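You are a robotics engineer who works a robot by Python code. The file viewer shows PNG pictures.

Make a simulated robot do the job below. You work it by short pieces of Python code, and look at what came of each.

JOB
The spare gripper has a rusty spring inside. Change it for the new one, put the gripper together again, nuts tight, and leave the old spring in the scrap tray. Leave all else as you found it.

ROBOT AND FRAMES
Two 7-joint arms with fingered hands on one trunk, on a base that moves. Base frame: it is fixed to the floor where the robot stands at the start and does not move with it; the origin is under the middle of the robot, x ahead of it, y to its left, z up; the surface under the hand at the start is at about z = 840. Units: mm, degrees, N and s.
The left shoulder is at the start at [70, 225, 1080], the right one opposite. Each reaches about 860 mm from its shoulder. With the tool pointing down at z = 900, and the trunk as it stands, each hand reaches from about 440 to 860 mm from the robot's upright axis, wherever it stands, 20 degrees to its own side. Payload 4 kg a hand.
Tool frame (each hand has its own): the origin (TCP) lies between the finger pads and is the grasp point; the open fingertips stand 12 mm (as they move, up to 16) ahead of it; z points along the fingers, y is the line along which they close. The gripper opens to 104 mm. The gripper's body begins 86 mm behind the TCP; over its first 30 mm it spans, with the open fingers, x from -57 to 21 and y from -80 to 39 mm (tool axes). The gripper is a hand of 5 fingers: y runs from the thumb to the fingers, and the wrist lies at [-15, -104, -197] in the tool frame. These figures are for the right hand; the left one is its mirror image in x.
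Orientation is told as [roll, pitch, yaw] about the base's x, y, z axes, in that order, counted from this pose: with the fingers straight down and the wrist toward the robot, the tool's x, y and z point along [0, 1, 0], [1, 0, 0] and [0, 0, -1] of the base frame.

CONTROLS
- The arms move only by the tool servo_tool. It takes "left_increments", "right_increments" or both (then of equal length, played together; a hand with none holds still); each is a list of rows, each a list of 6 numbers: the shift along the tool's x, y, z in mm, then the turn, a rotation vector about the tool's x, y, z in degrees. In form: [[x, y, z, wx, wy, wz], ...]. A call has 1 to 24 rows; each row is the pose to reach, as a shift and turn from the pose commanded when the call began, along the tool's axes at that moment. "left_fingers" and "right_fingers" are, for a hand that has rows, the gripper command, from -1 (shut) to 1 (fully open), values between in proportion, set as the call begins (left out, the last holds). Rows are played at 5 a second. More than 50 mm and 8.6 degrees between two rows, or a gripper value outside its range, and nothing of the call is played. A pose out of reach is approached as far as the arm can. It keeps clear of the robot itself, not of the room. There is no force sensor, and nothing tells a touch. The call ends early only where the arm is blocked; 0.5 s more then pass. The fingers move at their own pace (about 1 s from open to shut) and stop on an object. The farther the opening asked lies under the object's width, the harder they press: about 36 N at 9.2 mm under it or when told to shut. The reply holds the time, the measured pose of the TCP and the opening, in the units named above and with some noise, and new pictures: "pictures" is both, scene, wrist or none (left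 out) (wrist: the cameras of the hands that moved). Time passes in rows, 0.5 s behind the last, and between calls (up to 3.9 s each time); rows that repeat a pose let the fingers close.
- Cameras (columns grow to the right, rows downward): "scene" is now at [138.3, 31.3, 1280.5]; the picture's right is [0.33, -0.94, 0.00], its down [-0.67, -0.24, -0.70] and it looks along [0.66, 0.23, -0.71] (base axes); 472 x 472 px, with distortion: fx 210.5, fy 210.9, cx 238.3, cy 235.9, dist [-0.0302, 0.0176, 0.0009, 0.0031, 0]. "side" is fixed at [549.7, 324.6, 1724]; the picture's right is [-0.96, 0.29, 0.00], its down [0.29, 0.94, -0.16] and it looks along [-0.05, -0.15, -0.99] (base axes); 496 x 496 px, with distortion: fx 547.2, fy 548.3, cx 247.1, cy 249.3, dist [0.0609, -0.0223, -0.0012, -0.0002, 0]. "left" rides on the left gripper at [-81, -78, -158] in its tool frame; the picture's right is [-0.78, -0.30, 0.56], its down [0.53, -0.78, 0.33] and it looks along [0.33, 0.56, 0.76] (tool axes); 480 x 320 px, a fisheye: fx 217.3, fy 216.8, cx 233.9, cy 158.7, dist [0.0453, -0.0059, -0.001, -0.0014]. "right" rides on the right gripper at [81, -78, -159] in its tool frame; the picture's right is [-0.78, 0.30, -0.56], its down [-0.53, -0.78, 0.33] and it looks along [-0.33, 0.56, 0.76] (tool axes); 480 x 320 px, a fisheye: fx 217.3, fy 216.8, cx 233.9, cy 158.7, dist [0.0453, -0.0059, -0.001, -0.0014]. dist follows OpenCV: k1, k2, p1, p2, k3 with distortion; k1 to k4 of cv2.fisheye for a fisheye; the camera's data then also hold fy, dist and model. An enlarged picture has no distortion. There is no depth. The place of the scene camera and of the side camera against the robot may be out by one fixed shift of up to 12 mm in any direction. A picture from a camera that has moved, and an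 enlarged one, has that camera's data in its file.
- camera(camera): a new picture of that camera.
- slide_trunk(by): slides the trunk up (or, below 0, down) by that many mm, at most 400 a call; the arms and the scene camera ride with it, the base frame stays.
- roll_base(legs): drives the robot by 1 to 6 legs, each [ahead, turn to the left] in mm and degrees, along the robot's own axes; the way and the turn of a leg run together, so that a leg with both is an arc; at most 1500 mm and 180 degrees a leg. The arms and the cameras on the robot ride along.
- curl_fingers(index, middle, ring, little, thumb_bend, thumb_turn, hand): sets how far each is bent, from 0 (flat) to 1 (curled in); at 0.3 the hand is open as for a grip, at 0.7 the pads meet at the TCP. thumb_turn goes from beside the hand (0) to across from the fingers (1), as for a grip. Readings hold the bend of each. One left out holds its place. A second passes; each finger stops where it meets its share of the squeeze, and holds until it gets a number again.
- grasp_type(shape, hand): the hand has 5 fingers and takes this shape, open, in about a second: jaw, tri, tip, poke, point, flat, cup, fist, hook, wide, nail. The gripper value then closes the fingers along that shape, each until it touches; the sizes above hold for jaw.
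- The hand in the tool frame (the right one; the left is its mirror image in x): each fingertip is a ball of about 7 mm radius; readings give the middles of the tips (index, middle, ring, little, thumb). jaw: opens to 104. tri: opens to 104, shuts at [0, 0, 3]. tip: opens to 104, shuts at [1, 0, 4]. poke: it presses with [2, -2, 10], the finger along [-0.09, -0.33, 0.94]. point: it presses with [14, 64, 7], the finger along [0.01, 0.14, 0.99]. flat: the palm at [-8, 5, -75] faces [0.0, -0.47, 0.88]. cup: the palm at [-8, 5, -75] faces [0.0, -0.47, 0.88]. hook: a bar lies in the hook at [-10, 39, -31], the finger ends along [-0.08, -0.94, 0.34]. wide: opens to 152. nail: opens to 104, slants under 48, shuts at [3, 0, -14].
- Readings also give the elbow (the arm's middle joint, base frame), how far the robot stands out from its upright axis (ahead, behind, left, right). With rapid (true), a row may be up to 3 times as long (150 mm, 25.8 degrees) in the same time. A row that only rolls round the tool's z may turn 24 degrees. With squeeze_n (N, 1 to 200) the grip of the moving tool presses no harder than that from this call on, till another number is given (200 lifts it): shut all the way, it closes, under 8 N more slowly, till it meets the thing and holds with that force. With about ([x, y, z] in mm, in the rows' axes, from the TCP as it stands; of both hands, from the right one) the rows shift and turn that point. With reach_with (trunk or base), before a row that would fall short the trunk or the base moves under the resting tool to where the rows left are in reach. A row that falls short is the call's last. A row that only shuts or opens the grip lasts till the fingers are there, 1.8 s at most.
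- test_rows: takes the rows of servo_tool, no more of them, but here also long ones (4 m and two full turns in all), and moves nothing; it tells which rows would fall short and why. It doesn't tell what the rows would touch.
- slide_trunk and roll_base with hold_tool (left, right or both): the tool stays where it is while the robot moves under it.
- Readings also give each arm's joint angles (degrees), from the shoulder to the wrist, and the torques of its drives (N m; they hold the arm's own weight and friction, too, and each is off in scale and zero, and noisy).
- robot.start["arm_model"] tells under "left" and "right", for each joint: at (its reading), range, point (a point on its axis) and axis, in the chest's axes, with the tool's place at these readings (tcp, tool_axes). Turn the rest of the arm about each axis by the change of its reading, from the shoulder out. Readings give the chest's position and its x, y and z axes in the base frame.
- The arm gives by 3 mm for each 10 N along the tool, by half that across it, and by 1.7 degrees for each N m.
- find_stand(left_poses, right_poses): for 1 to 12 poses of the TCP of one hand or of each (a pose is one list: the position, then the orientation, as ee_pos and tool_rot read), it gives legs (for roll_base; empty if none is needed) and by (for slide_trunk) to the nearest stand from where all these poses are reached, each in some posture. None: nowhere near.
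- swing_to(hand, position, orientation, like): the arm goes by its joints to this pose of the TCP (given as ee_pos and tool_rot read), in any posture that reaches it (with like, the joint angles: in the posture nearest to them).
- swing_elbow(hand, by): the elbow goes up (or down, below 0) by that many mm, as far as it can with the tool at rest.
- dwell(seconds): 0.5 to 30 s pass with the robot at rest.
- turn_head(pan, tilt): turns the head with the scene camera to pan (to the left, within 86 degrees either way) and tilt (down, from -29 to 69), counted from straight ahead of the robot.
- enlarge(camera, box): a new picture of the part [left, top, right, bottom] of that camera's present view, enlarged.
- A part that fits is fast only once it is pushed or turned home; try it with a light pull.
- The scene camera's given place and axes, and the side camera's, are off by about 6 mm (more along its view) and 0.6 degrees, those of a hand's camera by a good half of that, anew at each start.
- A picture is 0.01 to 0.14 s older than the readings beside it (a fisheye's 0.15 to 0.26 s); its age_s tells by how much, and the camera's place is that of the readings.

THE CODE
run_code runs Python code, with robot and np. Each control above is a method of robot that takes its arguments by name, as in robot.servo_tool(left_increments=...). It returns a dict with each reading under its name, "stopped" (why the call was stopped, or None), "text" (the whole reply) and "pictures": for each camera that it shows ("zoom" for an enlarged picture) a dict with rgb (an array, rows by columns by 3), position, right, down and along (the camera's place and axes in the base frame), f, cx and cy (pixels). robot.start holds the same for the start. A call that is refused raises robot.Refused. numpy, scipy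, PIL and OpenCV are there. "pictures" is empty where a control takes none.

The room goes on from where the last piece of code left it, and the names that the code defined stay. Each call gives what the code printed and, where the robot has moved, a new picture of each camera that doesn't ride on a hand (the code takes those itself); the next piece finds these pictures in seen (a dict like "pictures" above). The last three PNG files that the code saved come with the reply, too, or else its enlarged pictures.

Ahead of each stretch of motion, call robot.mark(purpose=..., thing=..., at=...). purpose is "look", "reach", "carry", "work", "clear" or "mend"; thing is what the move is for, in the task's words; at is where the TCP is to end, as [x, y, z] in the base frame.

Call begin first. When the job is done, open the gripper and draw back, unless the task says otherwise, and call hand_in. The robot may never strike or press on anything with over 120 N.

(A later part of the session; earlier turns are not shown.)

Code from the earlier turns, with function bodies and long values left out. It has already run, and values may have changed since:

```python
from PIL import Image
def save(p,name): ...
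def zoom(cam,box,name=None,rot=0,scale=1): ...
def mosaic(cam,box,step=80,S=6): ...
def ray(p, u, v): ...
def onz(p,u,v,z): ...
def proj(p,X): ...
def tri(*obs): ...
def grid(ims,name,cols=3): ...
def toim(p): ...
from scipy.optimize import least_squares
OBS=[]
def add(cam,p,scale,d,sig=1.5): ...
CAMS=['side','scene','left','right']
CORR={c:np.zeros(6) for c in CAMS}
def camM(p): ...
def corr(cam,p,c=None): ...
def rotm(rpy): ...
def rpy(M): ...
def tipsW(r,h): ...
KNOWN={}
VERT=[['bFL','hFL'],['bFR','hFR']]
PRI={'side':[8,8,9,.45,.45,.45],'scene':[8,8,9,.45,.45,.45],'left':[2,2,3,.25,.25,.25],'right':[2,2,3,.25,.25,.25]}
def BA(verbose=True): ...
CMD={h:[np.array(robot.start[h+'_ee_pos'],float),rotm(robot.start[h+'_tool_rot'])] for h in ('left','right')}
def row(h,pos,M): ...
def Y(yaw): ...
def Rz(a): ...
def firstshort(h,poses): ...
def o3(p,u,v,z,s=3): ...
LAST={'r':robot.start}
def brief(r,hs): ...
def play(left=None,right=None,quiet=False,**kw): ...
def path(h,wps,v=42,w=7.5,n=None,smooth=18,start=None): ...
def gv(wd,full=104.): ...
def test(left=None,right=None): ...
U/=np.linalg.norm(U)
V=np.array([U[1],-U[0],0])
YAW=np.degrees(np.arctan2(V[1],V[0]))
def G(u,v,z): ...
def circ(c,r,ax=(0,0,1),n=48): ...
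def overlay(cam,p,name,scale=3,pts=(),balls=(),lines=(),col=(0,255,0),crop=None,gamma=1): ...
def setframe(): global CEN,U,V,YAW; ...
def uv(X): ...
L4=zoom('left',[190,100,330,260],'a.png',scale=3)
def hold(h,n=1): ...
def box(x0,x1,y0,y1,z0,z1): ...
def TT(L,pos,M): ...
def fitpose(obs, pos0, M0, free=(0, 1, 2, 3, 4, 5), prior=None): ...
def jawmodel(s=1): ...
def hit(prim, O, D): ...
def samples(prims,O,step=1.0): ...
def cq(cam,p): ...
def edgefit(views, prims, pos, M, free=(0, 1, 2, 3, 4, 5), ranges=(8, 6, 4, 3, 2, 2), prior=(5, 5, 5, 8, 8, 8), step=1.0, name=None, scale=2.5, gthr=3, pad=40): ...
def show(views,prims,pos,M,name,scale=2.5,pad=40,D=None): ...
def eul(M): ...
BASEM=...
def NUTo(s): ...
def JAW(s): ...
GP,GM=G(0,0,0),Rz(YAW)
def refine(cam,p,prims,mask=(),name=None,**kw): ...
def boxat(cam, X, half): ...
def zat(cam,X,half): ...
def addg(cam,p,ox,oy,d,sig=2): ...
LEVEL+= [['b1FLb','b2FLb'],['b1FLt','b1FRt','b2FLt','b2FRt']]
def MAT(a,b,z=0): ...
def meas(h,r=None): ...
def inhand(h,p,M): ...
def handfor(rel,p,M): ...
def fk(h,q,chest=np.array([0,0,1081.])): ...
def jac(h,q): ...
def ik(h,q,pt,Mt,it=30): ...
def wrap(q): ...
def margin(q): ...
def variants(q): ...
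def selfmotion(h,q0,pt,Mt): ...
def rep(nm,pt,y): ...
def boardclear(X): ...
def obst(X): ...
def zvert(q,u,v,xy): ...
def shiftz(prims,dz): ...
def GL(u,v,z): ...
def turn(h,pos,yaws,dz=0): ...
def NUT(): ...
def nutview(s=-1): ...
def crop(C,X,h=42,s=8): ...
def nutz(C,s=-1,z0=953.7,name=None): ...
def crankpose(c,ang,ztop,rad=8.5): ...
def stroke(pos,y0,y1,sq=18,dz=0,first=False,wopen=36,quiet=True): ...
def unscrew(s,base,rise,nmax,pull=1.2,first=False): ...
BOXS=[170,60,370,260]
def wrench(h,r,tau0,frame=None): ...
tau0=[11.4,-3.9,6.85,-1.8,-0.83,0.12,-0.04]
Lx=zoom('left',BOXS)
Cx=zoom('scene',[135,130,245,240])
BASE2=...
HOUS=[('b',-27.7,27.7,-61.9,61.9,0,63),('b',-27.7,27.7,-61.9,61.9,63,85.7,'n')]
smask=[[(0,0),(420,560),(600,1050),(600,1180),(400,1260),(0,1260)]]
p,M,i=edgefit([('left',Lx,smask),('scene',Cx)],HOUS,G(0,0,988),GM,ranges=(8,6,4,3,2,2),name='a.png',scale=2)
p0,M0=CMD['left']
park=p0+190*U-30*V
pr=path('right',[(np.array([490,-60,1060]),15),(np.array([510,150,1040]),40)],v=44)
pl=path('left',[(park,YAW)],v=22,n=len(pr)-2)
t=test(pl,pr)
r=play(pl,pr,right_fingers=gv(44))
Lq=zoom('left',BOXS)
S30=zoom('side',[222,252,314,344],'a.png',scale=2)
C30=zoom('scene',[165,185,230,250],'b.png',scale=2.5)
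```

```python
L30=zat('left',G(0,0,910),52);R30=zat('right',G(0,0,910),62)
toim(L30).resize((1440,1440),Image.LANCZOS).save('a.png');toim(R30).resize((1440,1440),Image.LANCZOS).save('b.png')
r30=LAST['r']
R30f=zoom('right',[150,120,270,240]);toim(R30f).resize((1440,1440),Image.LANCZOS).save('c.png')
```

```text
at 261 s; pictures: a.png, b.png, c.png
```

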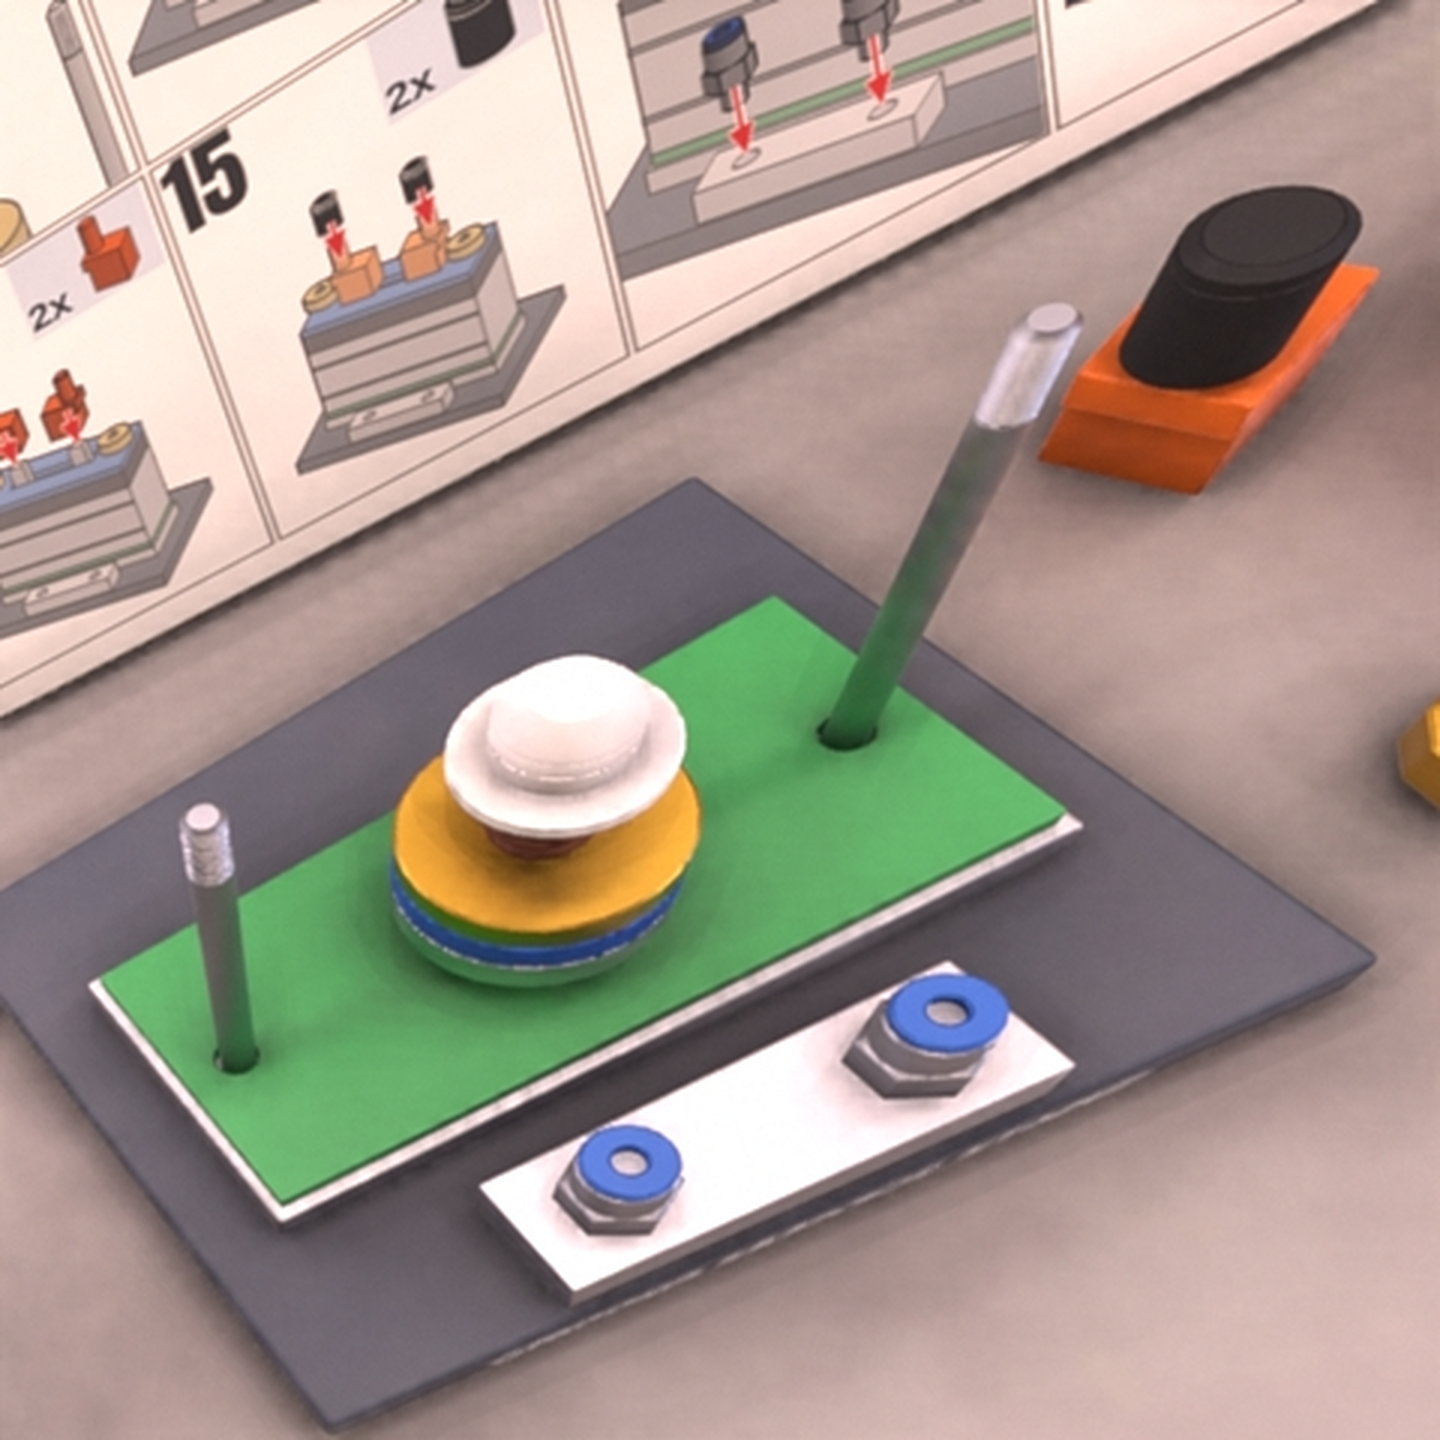

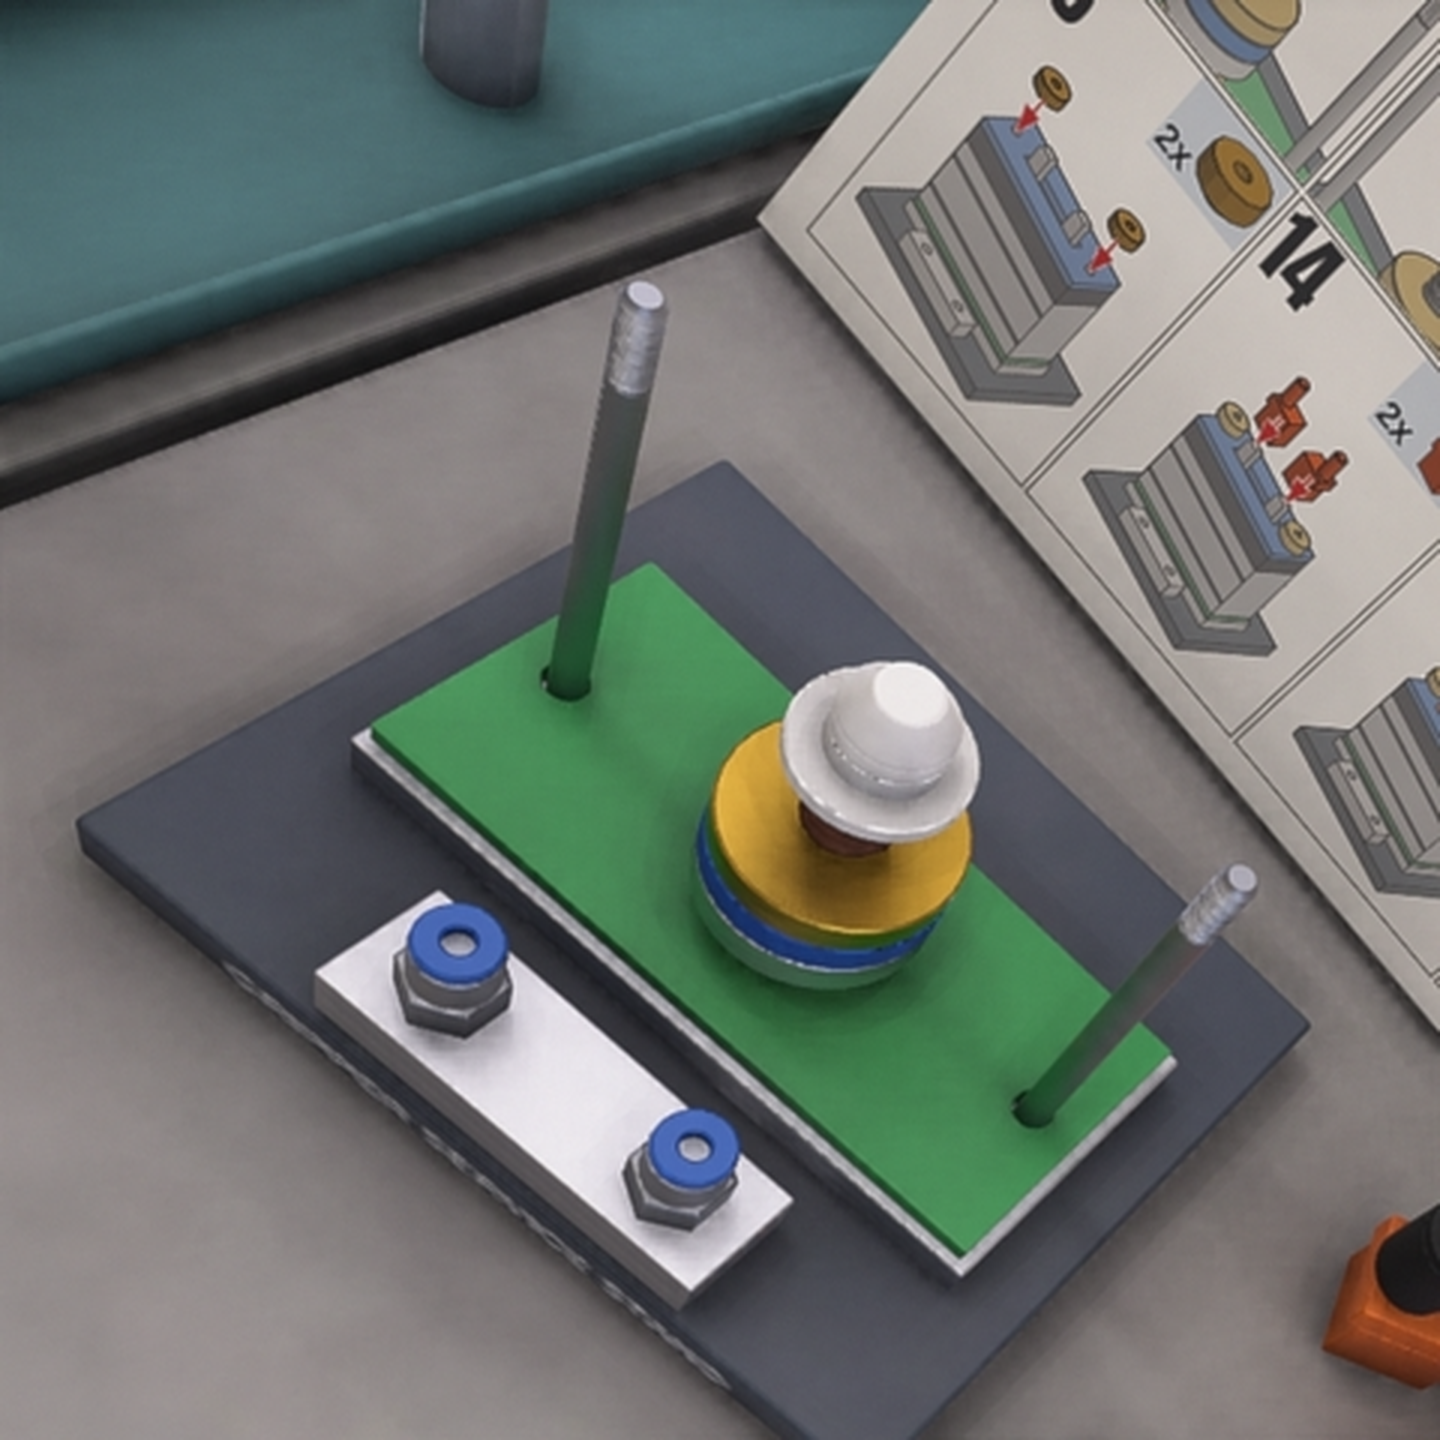

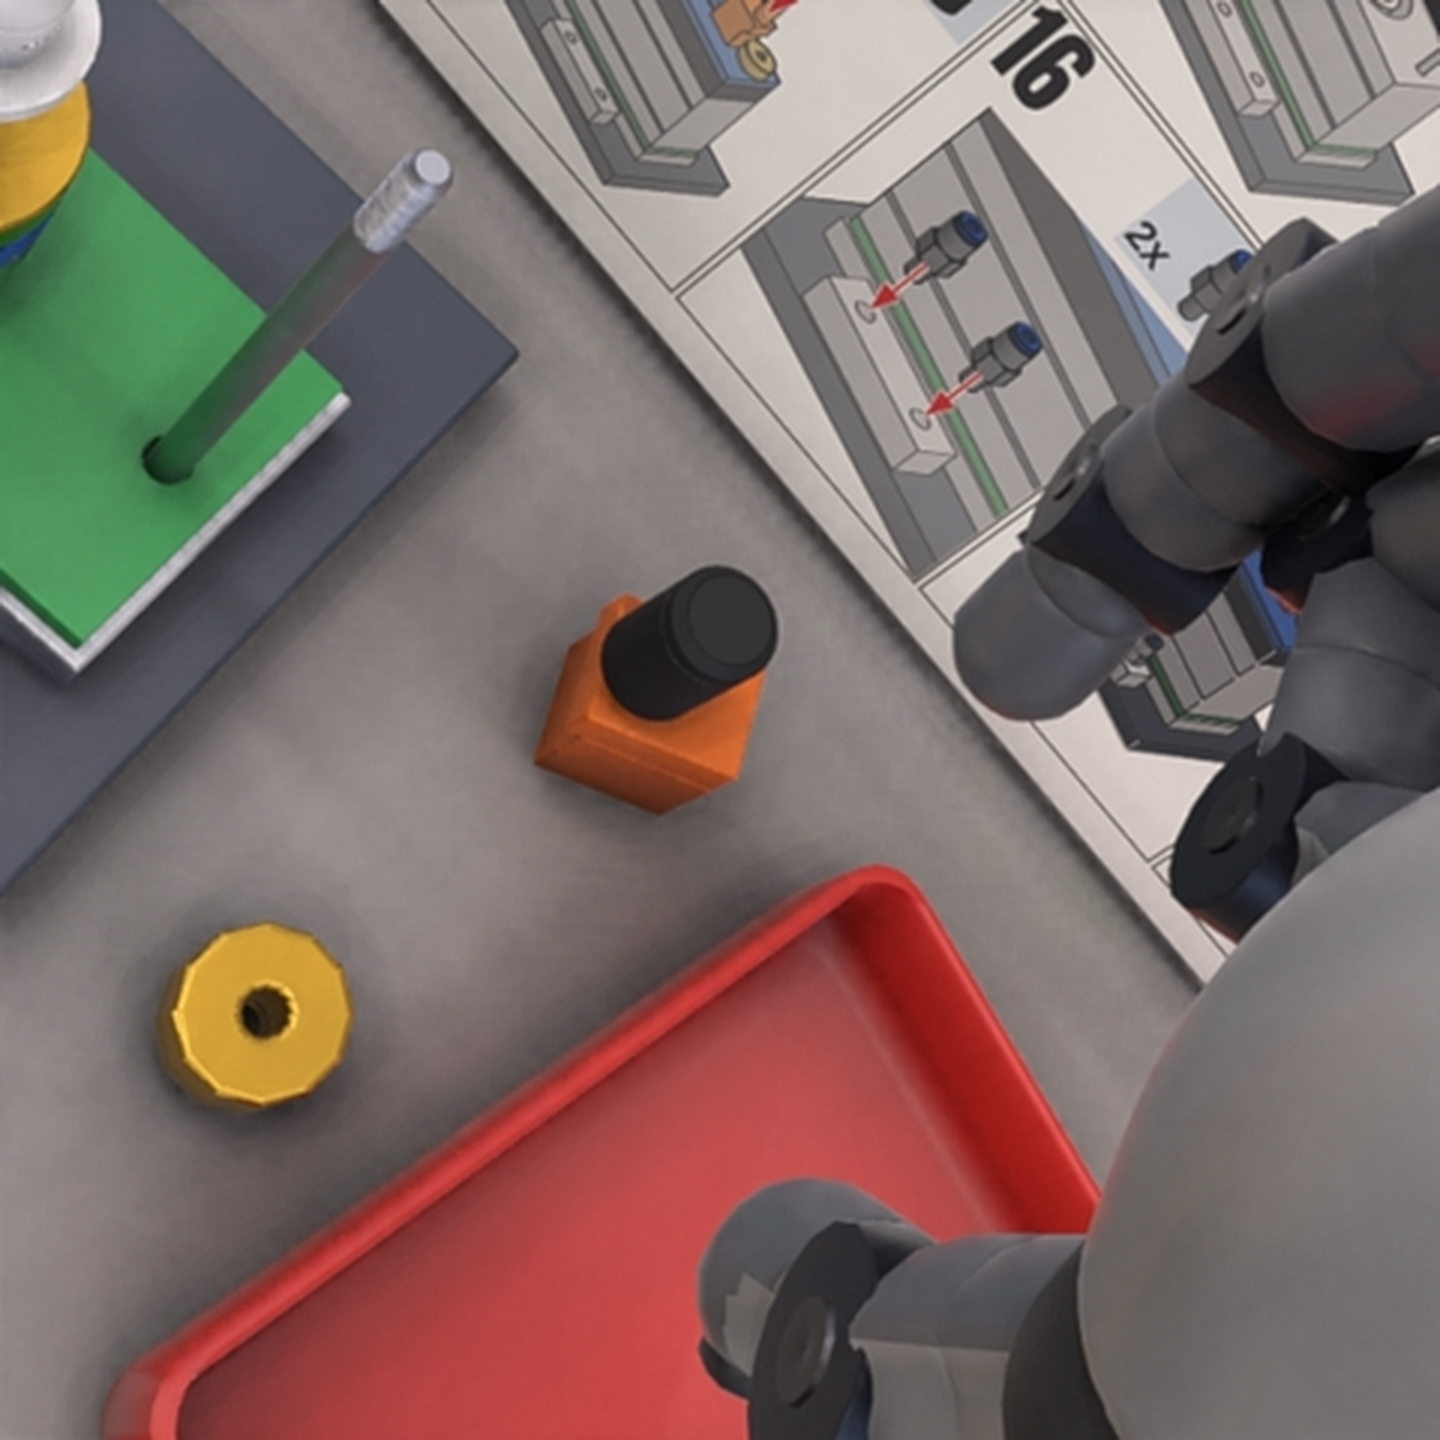

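```python
add('side',S30,2,dict(sL=(785,787),sR=(216,192),fL=(843,388),fR=(625,163),wFL=(950,419),wFR=(605,62),wBL=(846,521),wBR=(498,163),kFL=(912,713),kFR=(314,95),kBL=(636,986),kBR=(38,358),cap=(491,497),hL=(724,800),hR=(222,274),mFL=(924,714),mFR=(313,80)),1.5)
add('scene',C30,2.5,dict(sL=(89,224),sR=(874,167),fL=(408,905),fR=(724,877),wFL=(331,1069),wFR=(841,1032),wBL=(337,959),wBR=(833,914),kFL=(163,911),kFR=(1001,836),kBL=(188,657),kBR=(976,593),cap=(513,349),hL=(240,773),hR=(925,714),mFL=(157,930),mFR=(1019,859),pFL=(54,1166),pFR=(1133,1068),pBL=(131,592),pBR=(1063,518)),2)
add('left',L30,3,dict(sL=(203,819),sR=(1051,320),fL=(629,1162),fR=(947,1012),wFL=(576,1291),wFR=(1075,1065),wBL=(480,1188),wBR=(949,961),kFL=(283,1201),kFR=(1064,810),kBL=(103,978),kBR=(775,596),hL=(236,1059),hR=(847,735),mFL=(283,1220),mFR=(1082,826),pFL=(334,1426),pFR=(1375,959),pBR=(695,477)),2)
add('right',R30,3,dict(sL=(645,297),sR=(1240,880),fL=(457,942),fR=(694,1147),wFL=(315,973),wFR=(690,1291),wBL=(438,890),wBR=(793,1199),kFL=(372,727),kFR=(963,1253),kBL=(651,562),kBR=(1171,1053),cap=(906,694),hL=(566,682),hR=(1035,1109),mFL=(352,742),mFR=(962,1274),pFL=(79,823),pBL=(727,461),pBR=(1309,1024)),2)
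T=tipsW(r30,'right');KNOWN['ri30']=(T[0],.7);KNOWN['rt30']=(T[4],.9)
add('right',R30f,3,dict(ri30=(1030,643),rt30=(799,1283)),8)
LEVEL+=[['kFL','kFR','kBL','kBR','hL','hR'],['wFL','wFR','wBL','wBR'],['pFL','pFR','pBL','pBR'],['mFL','mFR']];VERT+=[['sL','hL'],['sR','hR']]
# left camera, close views with the stack on
add('left',L4,3,dict(sR=(1131,488),bBR=(1128,309),fL=(989,1277),fR=(1292,1145),tR=(808,459),wFL=(985,1392),wBL=(920,1241),wBR=(1373,1035),jRib=(724,575),jRif=(801,745)),2)
def BA(verbose=True):
    from collections import Counter
    cnt=Counter(o[2] for o in OBS)
    names=[n for n in sorted(cnt) if cnt[n]>1 or n in KNOWN]
    X0=[KNOWN[n][0] if n in KNOWN else tri(*[(corr(o[0],o[1]),o[3],o[4]) for o in OBS if o[2]==n])[0] for n in names]
    ix={n:i for i,n in enumerate(names)};groups={}
    for o in OBS:
        if o[2] in ix: groups.setdefault(id(o[1]),[]).append(o)
    gs=list(groups.values());keys=sorted({(g[0][0],tuple(g[0][1]['position'])) for g in gs});kx={k:i for i,k in enumerate(keys)};NK=len(keys)
    SN={'side':[.01]*3+[.001]*3,'scene':[.5]*3+[.02]*3,'left':[.6]*3+[.06]*3,'right':[.6]*3+[.06]*3}
    def res(x):
        C={c:x[6*i:6*i+6] for i,c in enumerate(CAMS)};E=x[24:24+6*NK].reshape(-1,6);X=x[24+6*NK:].reshape(-1,3);r=[]
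        for g in gs:
            c=g[0][0];e=E[kx[c,tuple(g[0][1]['position'])]]*SN[c]
            if g[0][2] in KNOWN and c!='scene' and all(o[2] in KNOWN for o in g): e=0*e
            u=proj(corr(c,g[0][1],C[c]+e),X[[ix[o[2]] for o in g]])
            r.append(((u-np.array([[o[3],o[4]] for o in g]))/np.array([[o[5]] for o in g])).ravel())
        r+=[C[c]/np.array(PRI[c]) for c in CAMS]+[E.ravel()]
        r+=[(X[ix[n]]-Pn)/s for n,(Pn,s) in KNOWN.items() if n in ix]
        for L in LEVEL:
            z=np.array([X[ix[n],2] for n in L if n in ix]);r.append((z-z.mean())/0.15)
        r+=[(X[ix[a],:2]-X[ix[b],:2])/0.25 for a,b in VERT]
        return np.concatenate(r)
    s=least_squares(res,np.r_[np.concatenate([CORR[c] for c in CAMS]),np.zeros(6*NK),np.ravel(X0)],loss='soft_l1',max_nfev=40)
    for i,c in enumerate(CAMS): CORR[c]=s.x[6*i:6*i+6].copy()
    print('rms',np.sqrt(np.mean(s.fun**2)))
    for c in CAMS: print(c,CORR[c].round(2))
    return {n:s.x[24+6*NK+3*i:27+6*NK+3*i] for n,i in ix.items()}
CORR_OLD={c:CORR[c].copy() for c in CAMS}
np.set_printoptions(suppress=True)
P2=BA()
for n in P2:
    if n[0] in 'sbkmhwfpc': print(n,uv(P2[n]),end='; ')
print(P2['spr'])
```

```text
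rms 0.8986268763124374
side [-1.01  6.06  2.49 -0.28  0.06 -0.39]
scene [-6.48  0.4  15.75 -0.46  0.01 -0.29]
left [-0.98 -1.19 -5.39 -0.26 -0.22 -0.12]
right [ 2.16 -2.17  1.15 -0.19 -0.02 -0.25]
b1FLb [-407.2  108.7  844.5]; b1FLt [-407.   108.5  852.8]; b1FRt [-414.   108.2  852.8]; b2FLb [-467.1  103.7  844.5]; b2FLt [-466.8  103.5  852.8]; b2FRt [-474.   103.1  852.8]; bBL [ 61.9  27.8 952.9]; bBR [-61.9  27.8 952.9]; bFL [ 61.9 -27.6 952.8]; bFR [-61.9 -27.7 952.9]; brdBR [-289.3   70.9  854. ]; cap [ -0.1  -0.2 944.6]; fL [ 22.1 -50.9 888.3]; fR [-22.  -51.  888.3]; faBL [-227.    86.3  863.8]; faBR [-287.9   78.9  863.8]; faTL [-232.5  111.   905.6]; faTR [-290.6  103.8  905.6]; hFL [ 61.8 -27.5 930.1]; hFR [-61.9 -27.7 930.1]; hL [ 52.4   0.3 868.9]; hR [-51.9   0.  868.9]; kBL [ 62.2  27.8 868.9]; kBR [-61.6  27.6 868.9]; kFL [ 62.  -27.7 868.8]; kFR [-61.5 -27.8 868.8]; mFL [ 63.5 -29.5 864.7]; mFR [-63.6 -29.6 864.7]; pBL [ 77.3  63.7 853.6]; pBR [-77.7  63.2 853.6]; pFL [ 77.3 -63.5 853.6]; pFR [-77.3 -63.5 853.6]; sL [ 52.1   0.2 970. ]; sR [-52.1  -0.  970. ]; spr [-523.8  -41.5  865. ]; wBL [ 36.1 -40.2 867.7]; wBR [-35.8 -40.2 867.7]; wFL [ 36.  -61.7 867.7]; wFR [-35.9 -61.8 867.6]; [ 711.21496685 -194.56382427  865.00005898]
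at 261 s; pictures: none, as the robot has not moved
```

```python
BASEM=[('b',-61.7,-40.2,-36,36,853.6,867.7),('c',-51,22,6.3,880,888.3,'t'),('c',-51,-22,6.3,880,888.3,'t'),('c',-51,22,8.5,867,879,'n'),('c',-51,-22,8.5,867,879,'n'),('c',-51,22,2.1,880,888.3,'t'),('c',-51,-22,2.1,880,888.3,'t')]
PLATE=[('b',-63.5,63.5,-77.3,77.3,842,853.6,'n')]
STACK=[('b',-27.7,27.7,-61.9,61.9,948.2,952.9),('b',-27.7,27.7,-61.9,61.9,868.9,948.2,'n')]
def STUD(s): return [('c',0,52*s,2.95,868.9,967.5),('c',0,52*s,1.9,967.5,970,'t')]
BARE=BASEM+[('b',-29.6,29.6,-63.6,63.6,853.6,864.7,'n'),('b',-27.7,27.7,-61.8,61.9,864.7,868.9)]+STUD(1)+STUD(-1)+[('c',0,0,19,876,901,'n')]
def NUTo(s): return [('c',0,52*s,13.5,957,967,'n'),('c',0,52*s,1.9,967,970,'t')]
TP=dict(prior=(1,1,1,.03,.03,.03))
for c,p in (('side',S30),('scene',C30),('left',L30),('right',R30)): refine(c,p,BARE+[('c',0,0,14,900,945,'n')],**TP)
views=[('side',S30),('scene',C30),('left',L30),('right',R30)]
def fitdisc(r,z,t=True):
    p,M,i=edgefit(views,[('c',0,0,r,-1,0,'t')],G(0,0,z),GM,free=(0,1,2),ranges=(4,3,2,2));print(r,uv(p),i)
fitdisc(18.3,901);fitdisc(13.3,925);fitdisc(4.9,944.6)
CAP=[('c',0,0,13.3,0,3),('c',0,0,8.7,3,13),('c',0,0,4.9,13,22,'t')]
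show(views,CAP+[('c',0,0,7,-20,0),('c',0,0,18.3,-27,-20)],G(0,0,922.6),GM,'a.png',scale=3,pad=10)
```

```text
refine side object seen shifted by (u,v,z) [0.1 0.3 3.9] rot [ 0.16 -0.09 -0.06] n=1263 med=0.28
refine scene object seen shifted by (u,v,z) [ 0.  -1.   0.9] rot [ 0.06 -0.12 -0.11] n=1258 med=0.45
refine left object seen shifted by (u,v,z) [ 0.  -0.6  1.7] rot [ 0.19 -0.   -0.06] n=1210 med=0.27
refine right object seen shifted by (u,v,z) [-0.4 -1.   1.3] rot [ 0.35  0.07 -0.03] n=1312 med=0.24
18.3 [ -0.5  -0.9 901.1] n=250 med=0.30
13.3 [ -0.1   0.3 923. ] n=196 med=0.51
4.9 [ -0.2  -0.4 945. ] n=98 med=0.57
at 261 s; pictures: a.png
```

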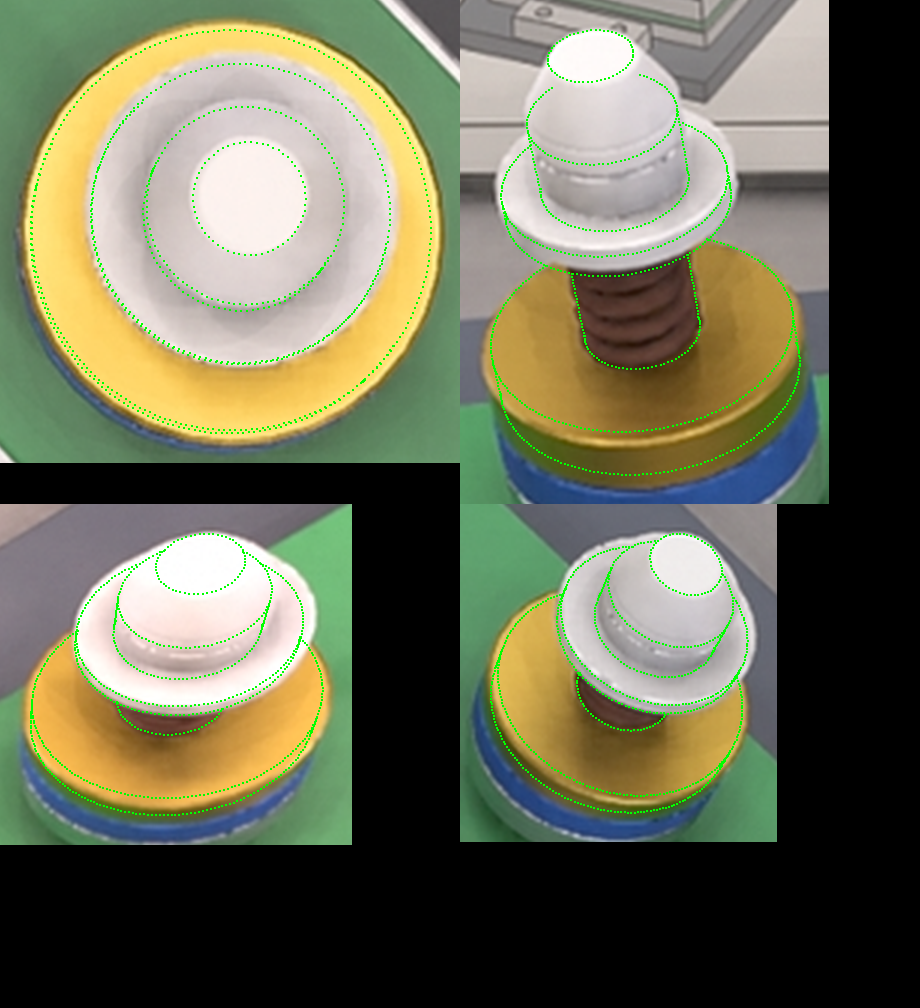

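```python
YR=50
tg=G(0,-.3,938.0)
pr=path('right',[(G(-8,0,1030),YR),(tg+[0,0,45],YR),(tg+[0,0,1.5],YR)],v=36)+[(tg,Y(YR))]
t=test(None,pr+[(tg-[0,0,20],Y(YR))]);print(np.array([np.r_[p,rpy(M)[2]] for p,M in pr]).round(0).astype(int));assert 'short' not in t
robot.mark(purpose='reach',thing='cap on the spring',at=[float(x) for x in tg])
r=play(None,pr,right_fingers=gv(36))
BOXR=[160,120,270,230]
Rq=zoom('right',BOXR);Cq=zoom('scene',[165,175,230,240]);Lq=zat('left',G(0,0,930),40)
T=tipsW(r,'right');print(uv(T))
CAP=[('c',0,0,14,0,3.3),('c',0,0,9,3.3,14),('c',0,0,4.9,14,22,'t')]
p,M,i=edgefit([('right',Rq),('scene',Cq),('left',Lq)],CAP,G(0,0,923),GM,free=(0,1,2),ranges=(6,4,3,2,2));print(uv(p),i,inhand('right',p,M)[0])
grid([overlay(c,x,None,scale=1.6,balls=[(t,7) for t in T]) for c,x in (('right',Rq),('scene',Cq),('left',Lq))],'a.png',2)
```

```text
10 every row is in reach
[[ 510  159 1040   41]
 [ 511  188 1040   43]
 [ 512  225 1039   46]
 [ 512  263 1035   49]
 [ 511  288 1015   50]
 [ 508  290  977   50]
 [ 508  290  949   50]
 [ 508  290  940   50]
 [ 508  290  938   50]]
t=263.2 right pos [507.9 291.5 938. ] rot [0.2, 0.1, 50.4] dpos [-0.5  1.4  0. ] drot [0.1 0.2 0.4] w 34.9 stopped None
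   tips [[0.2, 23.9, 3.6], [-8.2, -5.0, -46.6], [-25.2, -7.5, -55.3], [-36.6, -8.2, -61.8], [-1.0, -25.9, 2.9]] q [99.9, -18.7, -92.2, 60.1, -98.7, 58.0, -146.0] tau [15.43, 2.78, 5.89, -3.82, -0.2, -0.5, 0.03]
[[ 11.1  21.8 934.4]
 [ -8.2  -1.3 984.6]
 [-24.8   3.1 993.2]
 [-35.6   7.  999.7]
 [ -9.7 -23.5 935.1]]
[ -0.5  -0.8 923.9] n=542 med=0.50 [-1.50243264 -1.42394342 14.06146554]
at 263 s; pictures: scene, side, a.png
```

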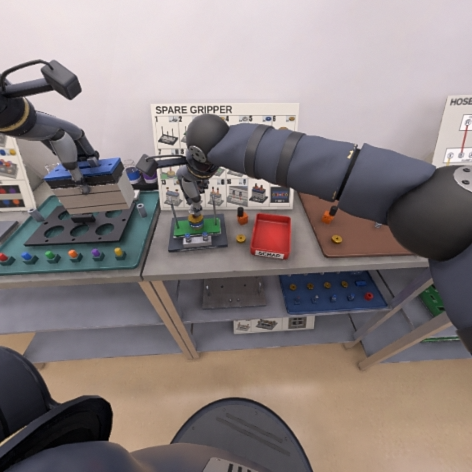

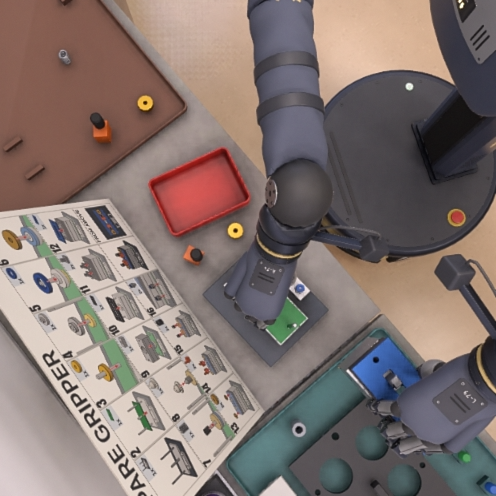

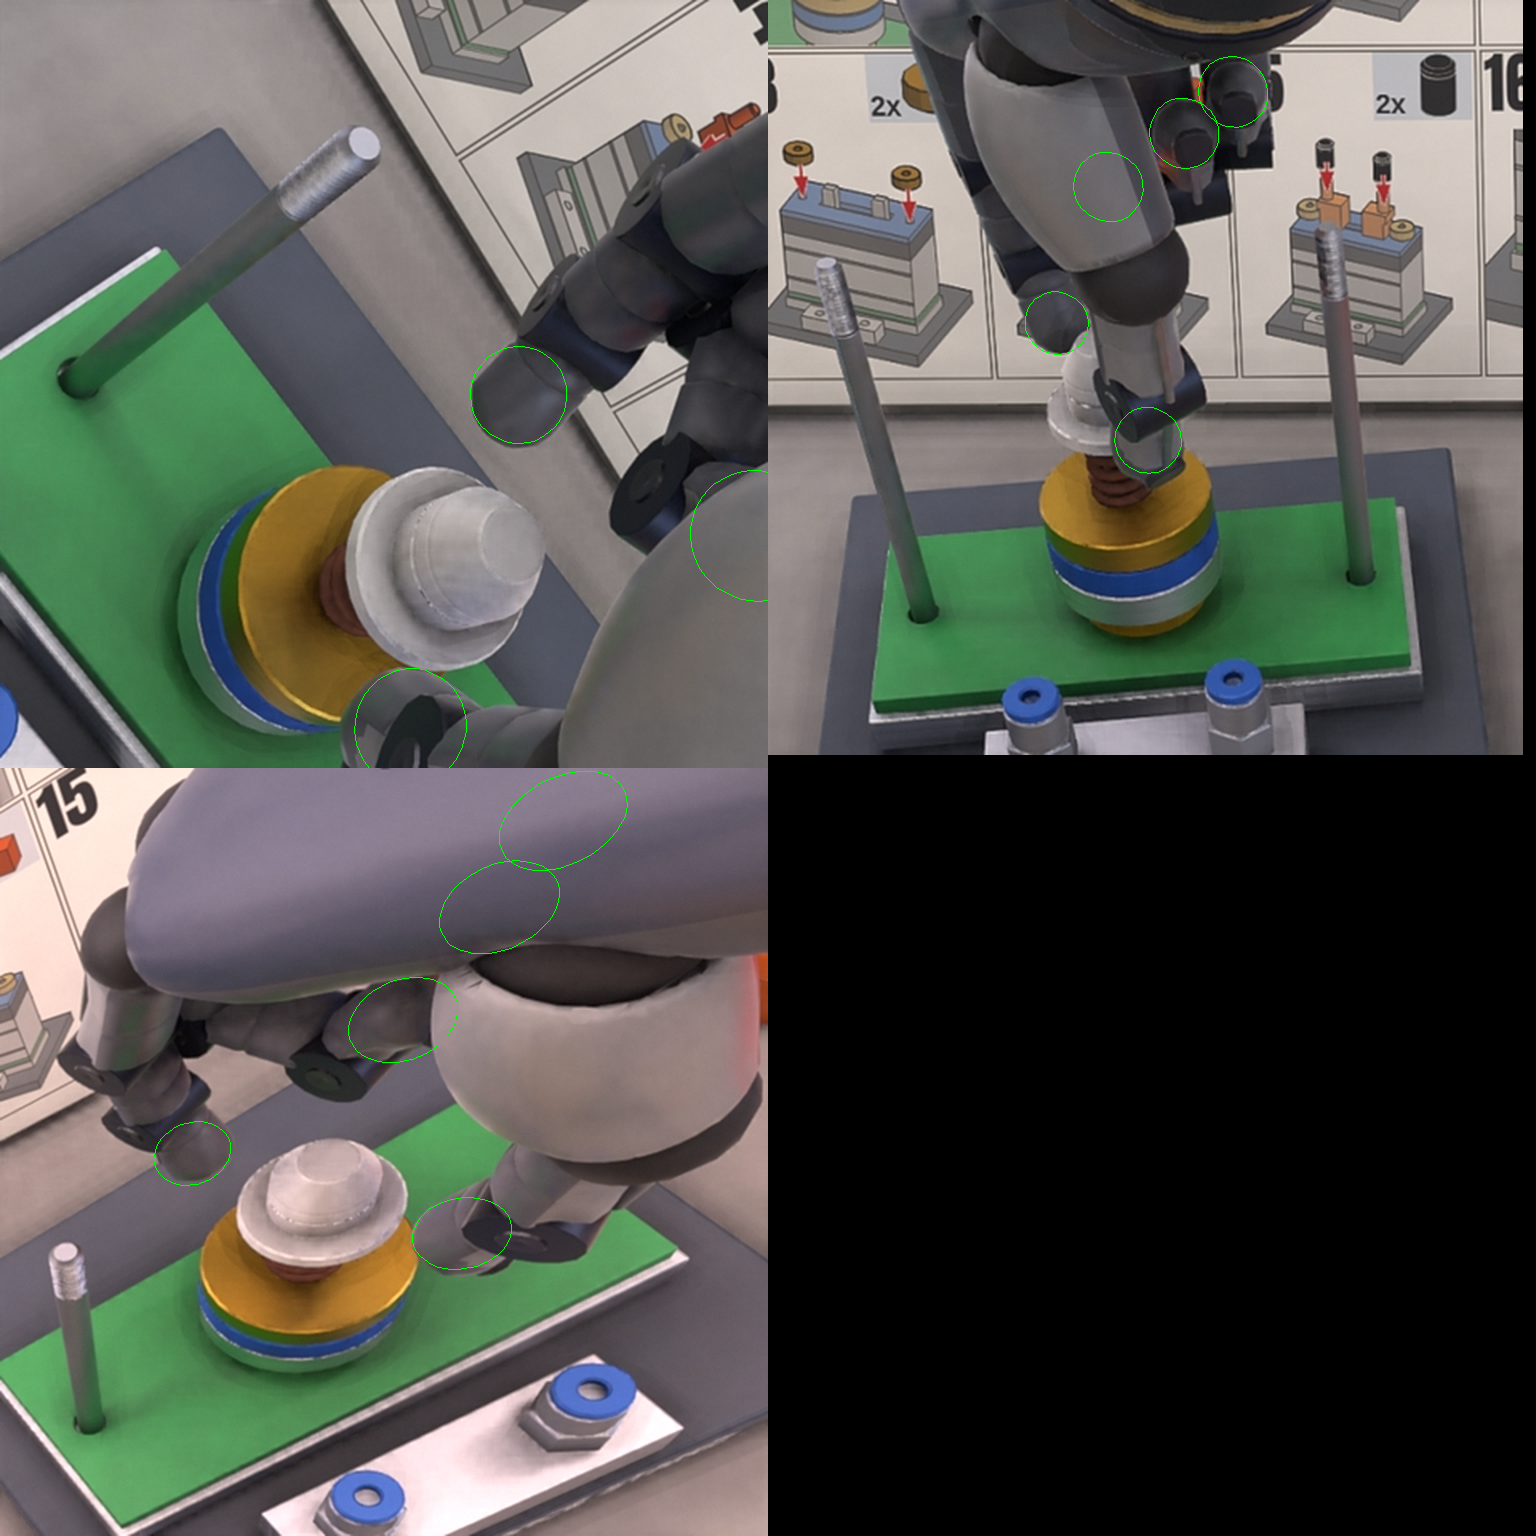

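```python
p0,M0=CMD['right'];p1=p0+M0@np.array([-1.1,-0.6,0])
r=play(None,[(p1,M0),(p1,M0)],right_fingers=-1,squeeze_n=10)
CAP_take=[CMD['right'][0].copy(),CMD['right'][1].copy()];r_capt=r
Rcap0=zoom('right',BOXR)
print(r['left_fingertips'],r['left_grip_width'])
```

```text
t=264.0 right pos [507.2 290.5 938.4] rot [0.2, 0.1, 50.4] dpos [-1.6  1.6  0.4] drot [0.1 0.2 0.4] w 16.7 stopped None
   tips [[1.4, 16.2, 4.1], [-8.2, -5.0, -46.6], [-25.2, -7.5, -55.3], [-36.6, -8.2, -61.8], [0.4, -17.0, 2.8]] q [99.9, -18.4, -92.3, 60.4, -98.7, 57.9, -145.9] tau [15.24, 2.42, 6.07, -3.49, -0.09, -0.3, 0.0]
[[-11.1, 38.3, 6.9], [13.2, 39.2, 10.4], [28.6, 45.1, -0.4], [42.4, 46.0, -14.0], [1.4, -24.0, 6.2]] 48.9
at 264 s; pictures: scene, side, 448_zoom.png
```

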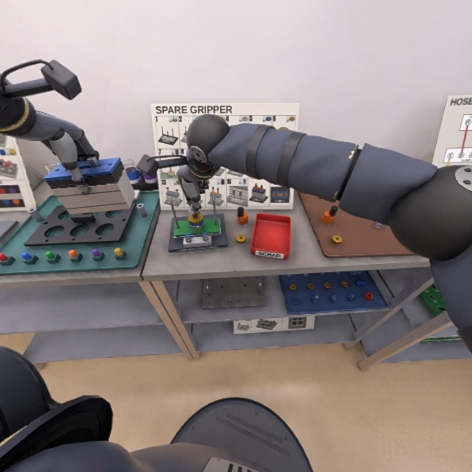

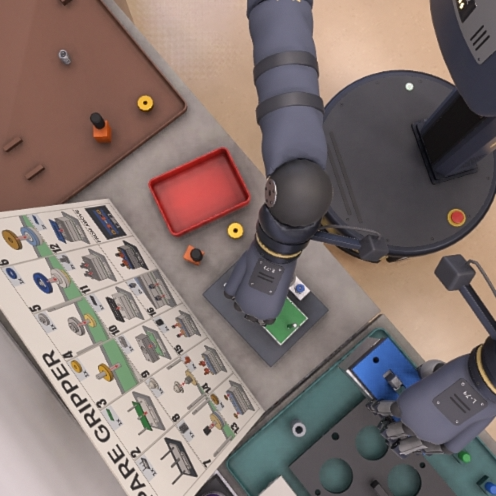

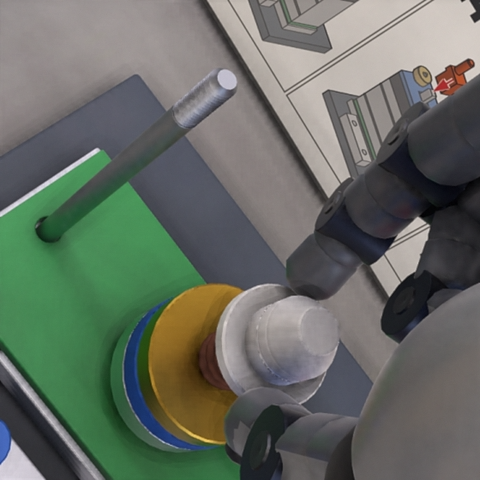

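```python
p0,M0=CMD['right']
robot.mark(purpose='carry',thing='cap to the table',at=[565.,2.,856.])
r=play(None,[(p0+[0,0,d],M0) for d in (0,0,2,6,12,20,27,30)])
Rq=zoom('right',BOXR);Cq=zoom('scene',[165,170,230,235]);Lq=zat('left',G(0,0,935),36)
p,M,i=edgefit([('right',Rq),('scene',Cq),('left',Lq)],CAP,G(0,-1,954),GM,free=(0,1,2,3,4),ranges=(8,6,4,3,2,2),name='b.png');print(uv(p),eul(GM.T@M),i,inhand('right',p,M)[0])
relC=inhand('right',p,M)
grid([toim(x).resize((700,700)) for x in (Rq,Cq,Lq)],'a.png',2)
```

```text
t=265.9 right pos [508.1 289.  967.2] rot [0.2, 0.2, 50.4] dpos [-0.7  0.1 -0.8] drot [-0.   0.3  0.4] w 15.1 stopped None
   tips [[0.6, 14.3, 3.7], [-7.5, -3.0, -56.7], [-25.5, -5.3, -64.3], [-36.6, -5.8, -68.8], [-0.7, -14.6, 3.0]] q [102.5, -18.4, -89.9, 59.5, -96.5, 60.4, -147.4] tau [15.62, 3.87, 6.1, -3.38, -0.19, -0.45, 0.02]
[ -1.8  -1.8 954.3] [-1.8 -1.   0. ] n=510 med=0.56 [-0.61966838 -0.99434441 12.88651195]
at 266 s; pictures: scene, side, b.png, a.png
```

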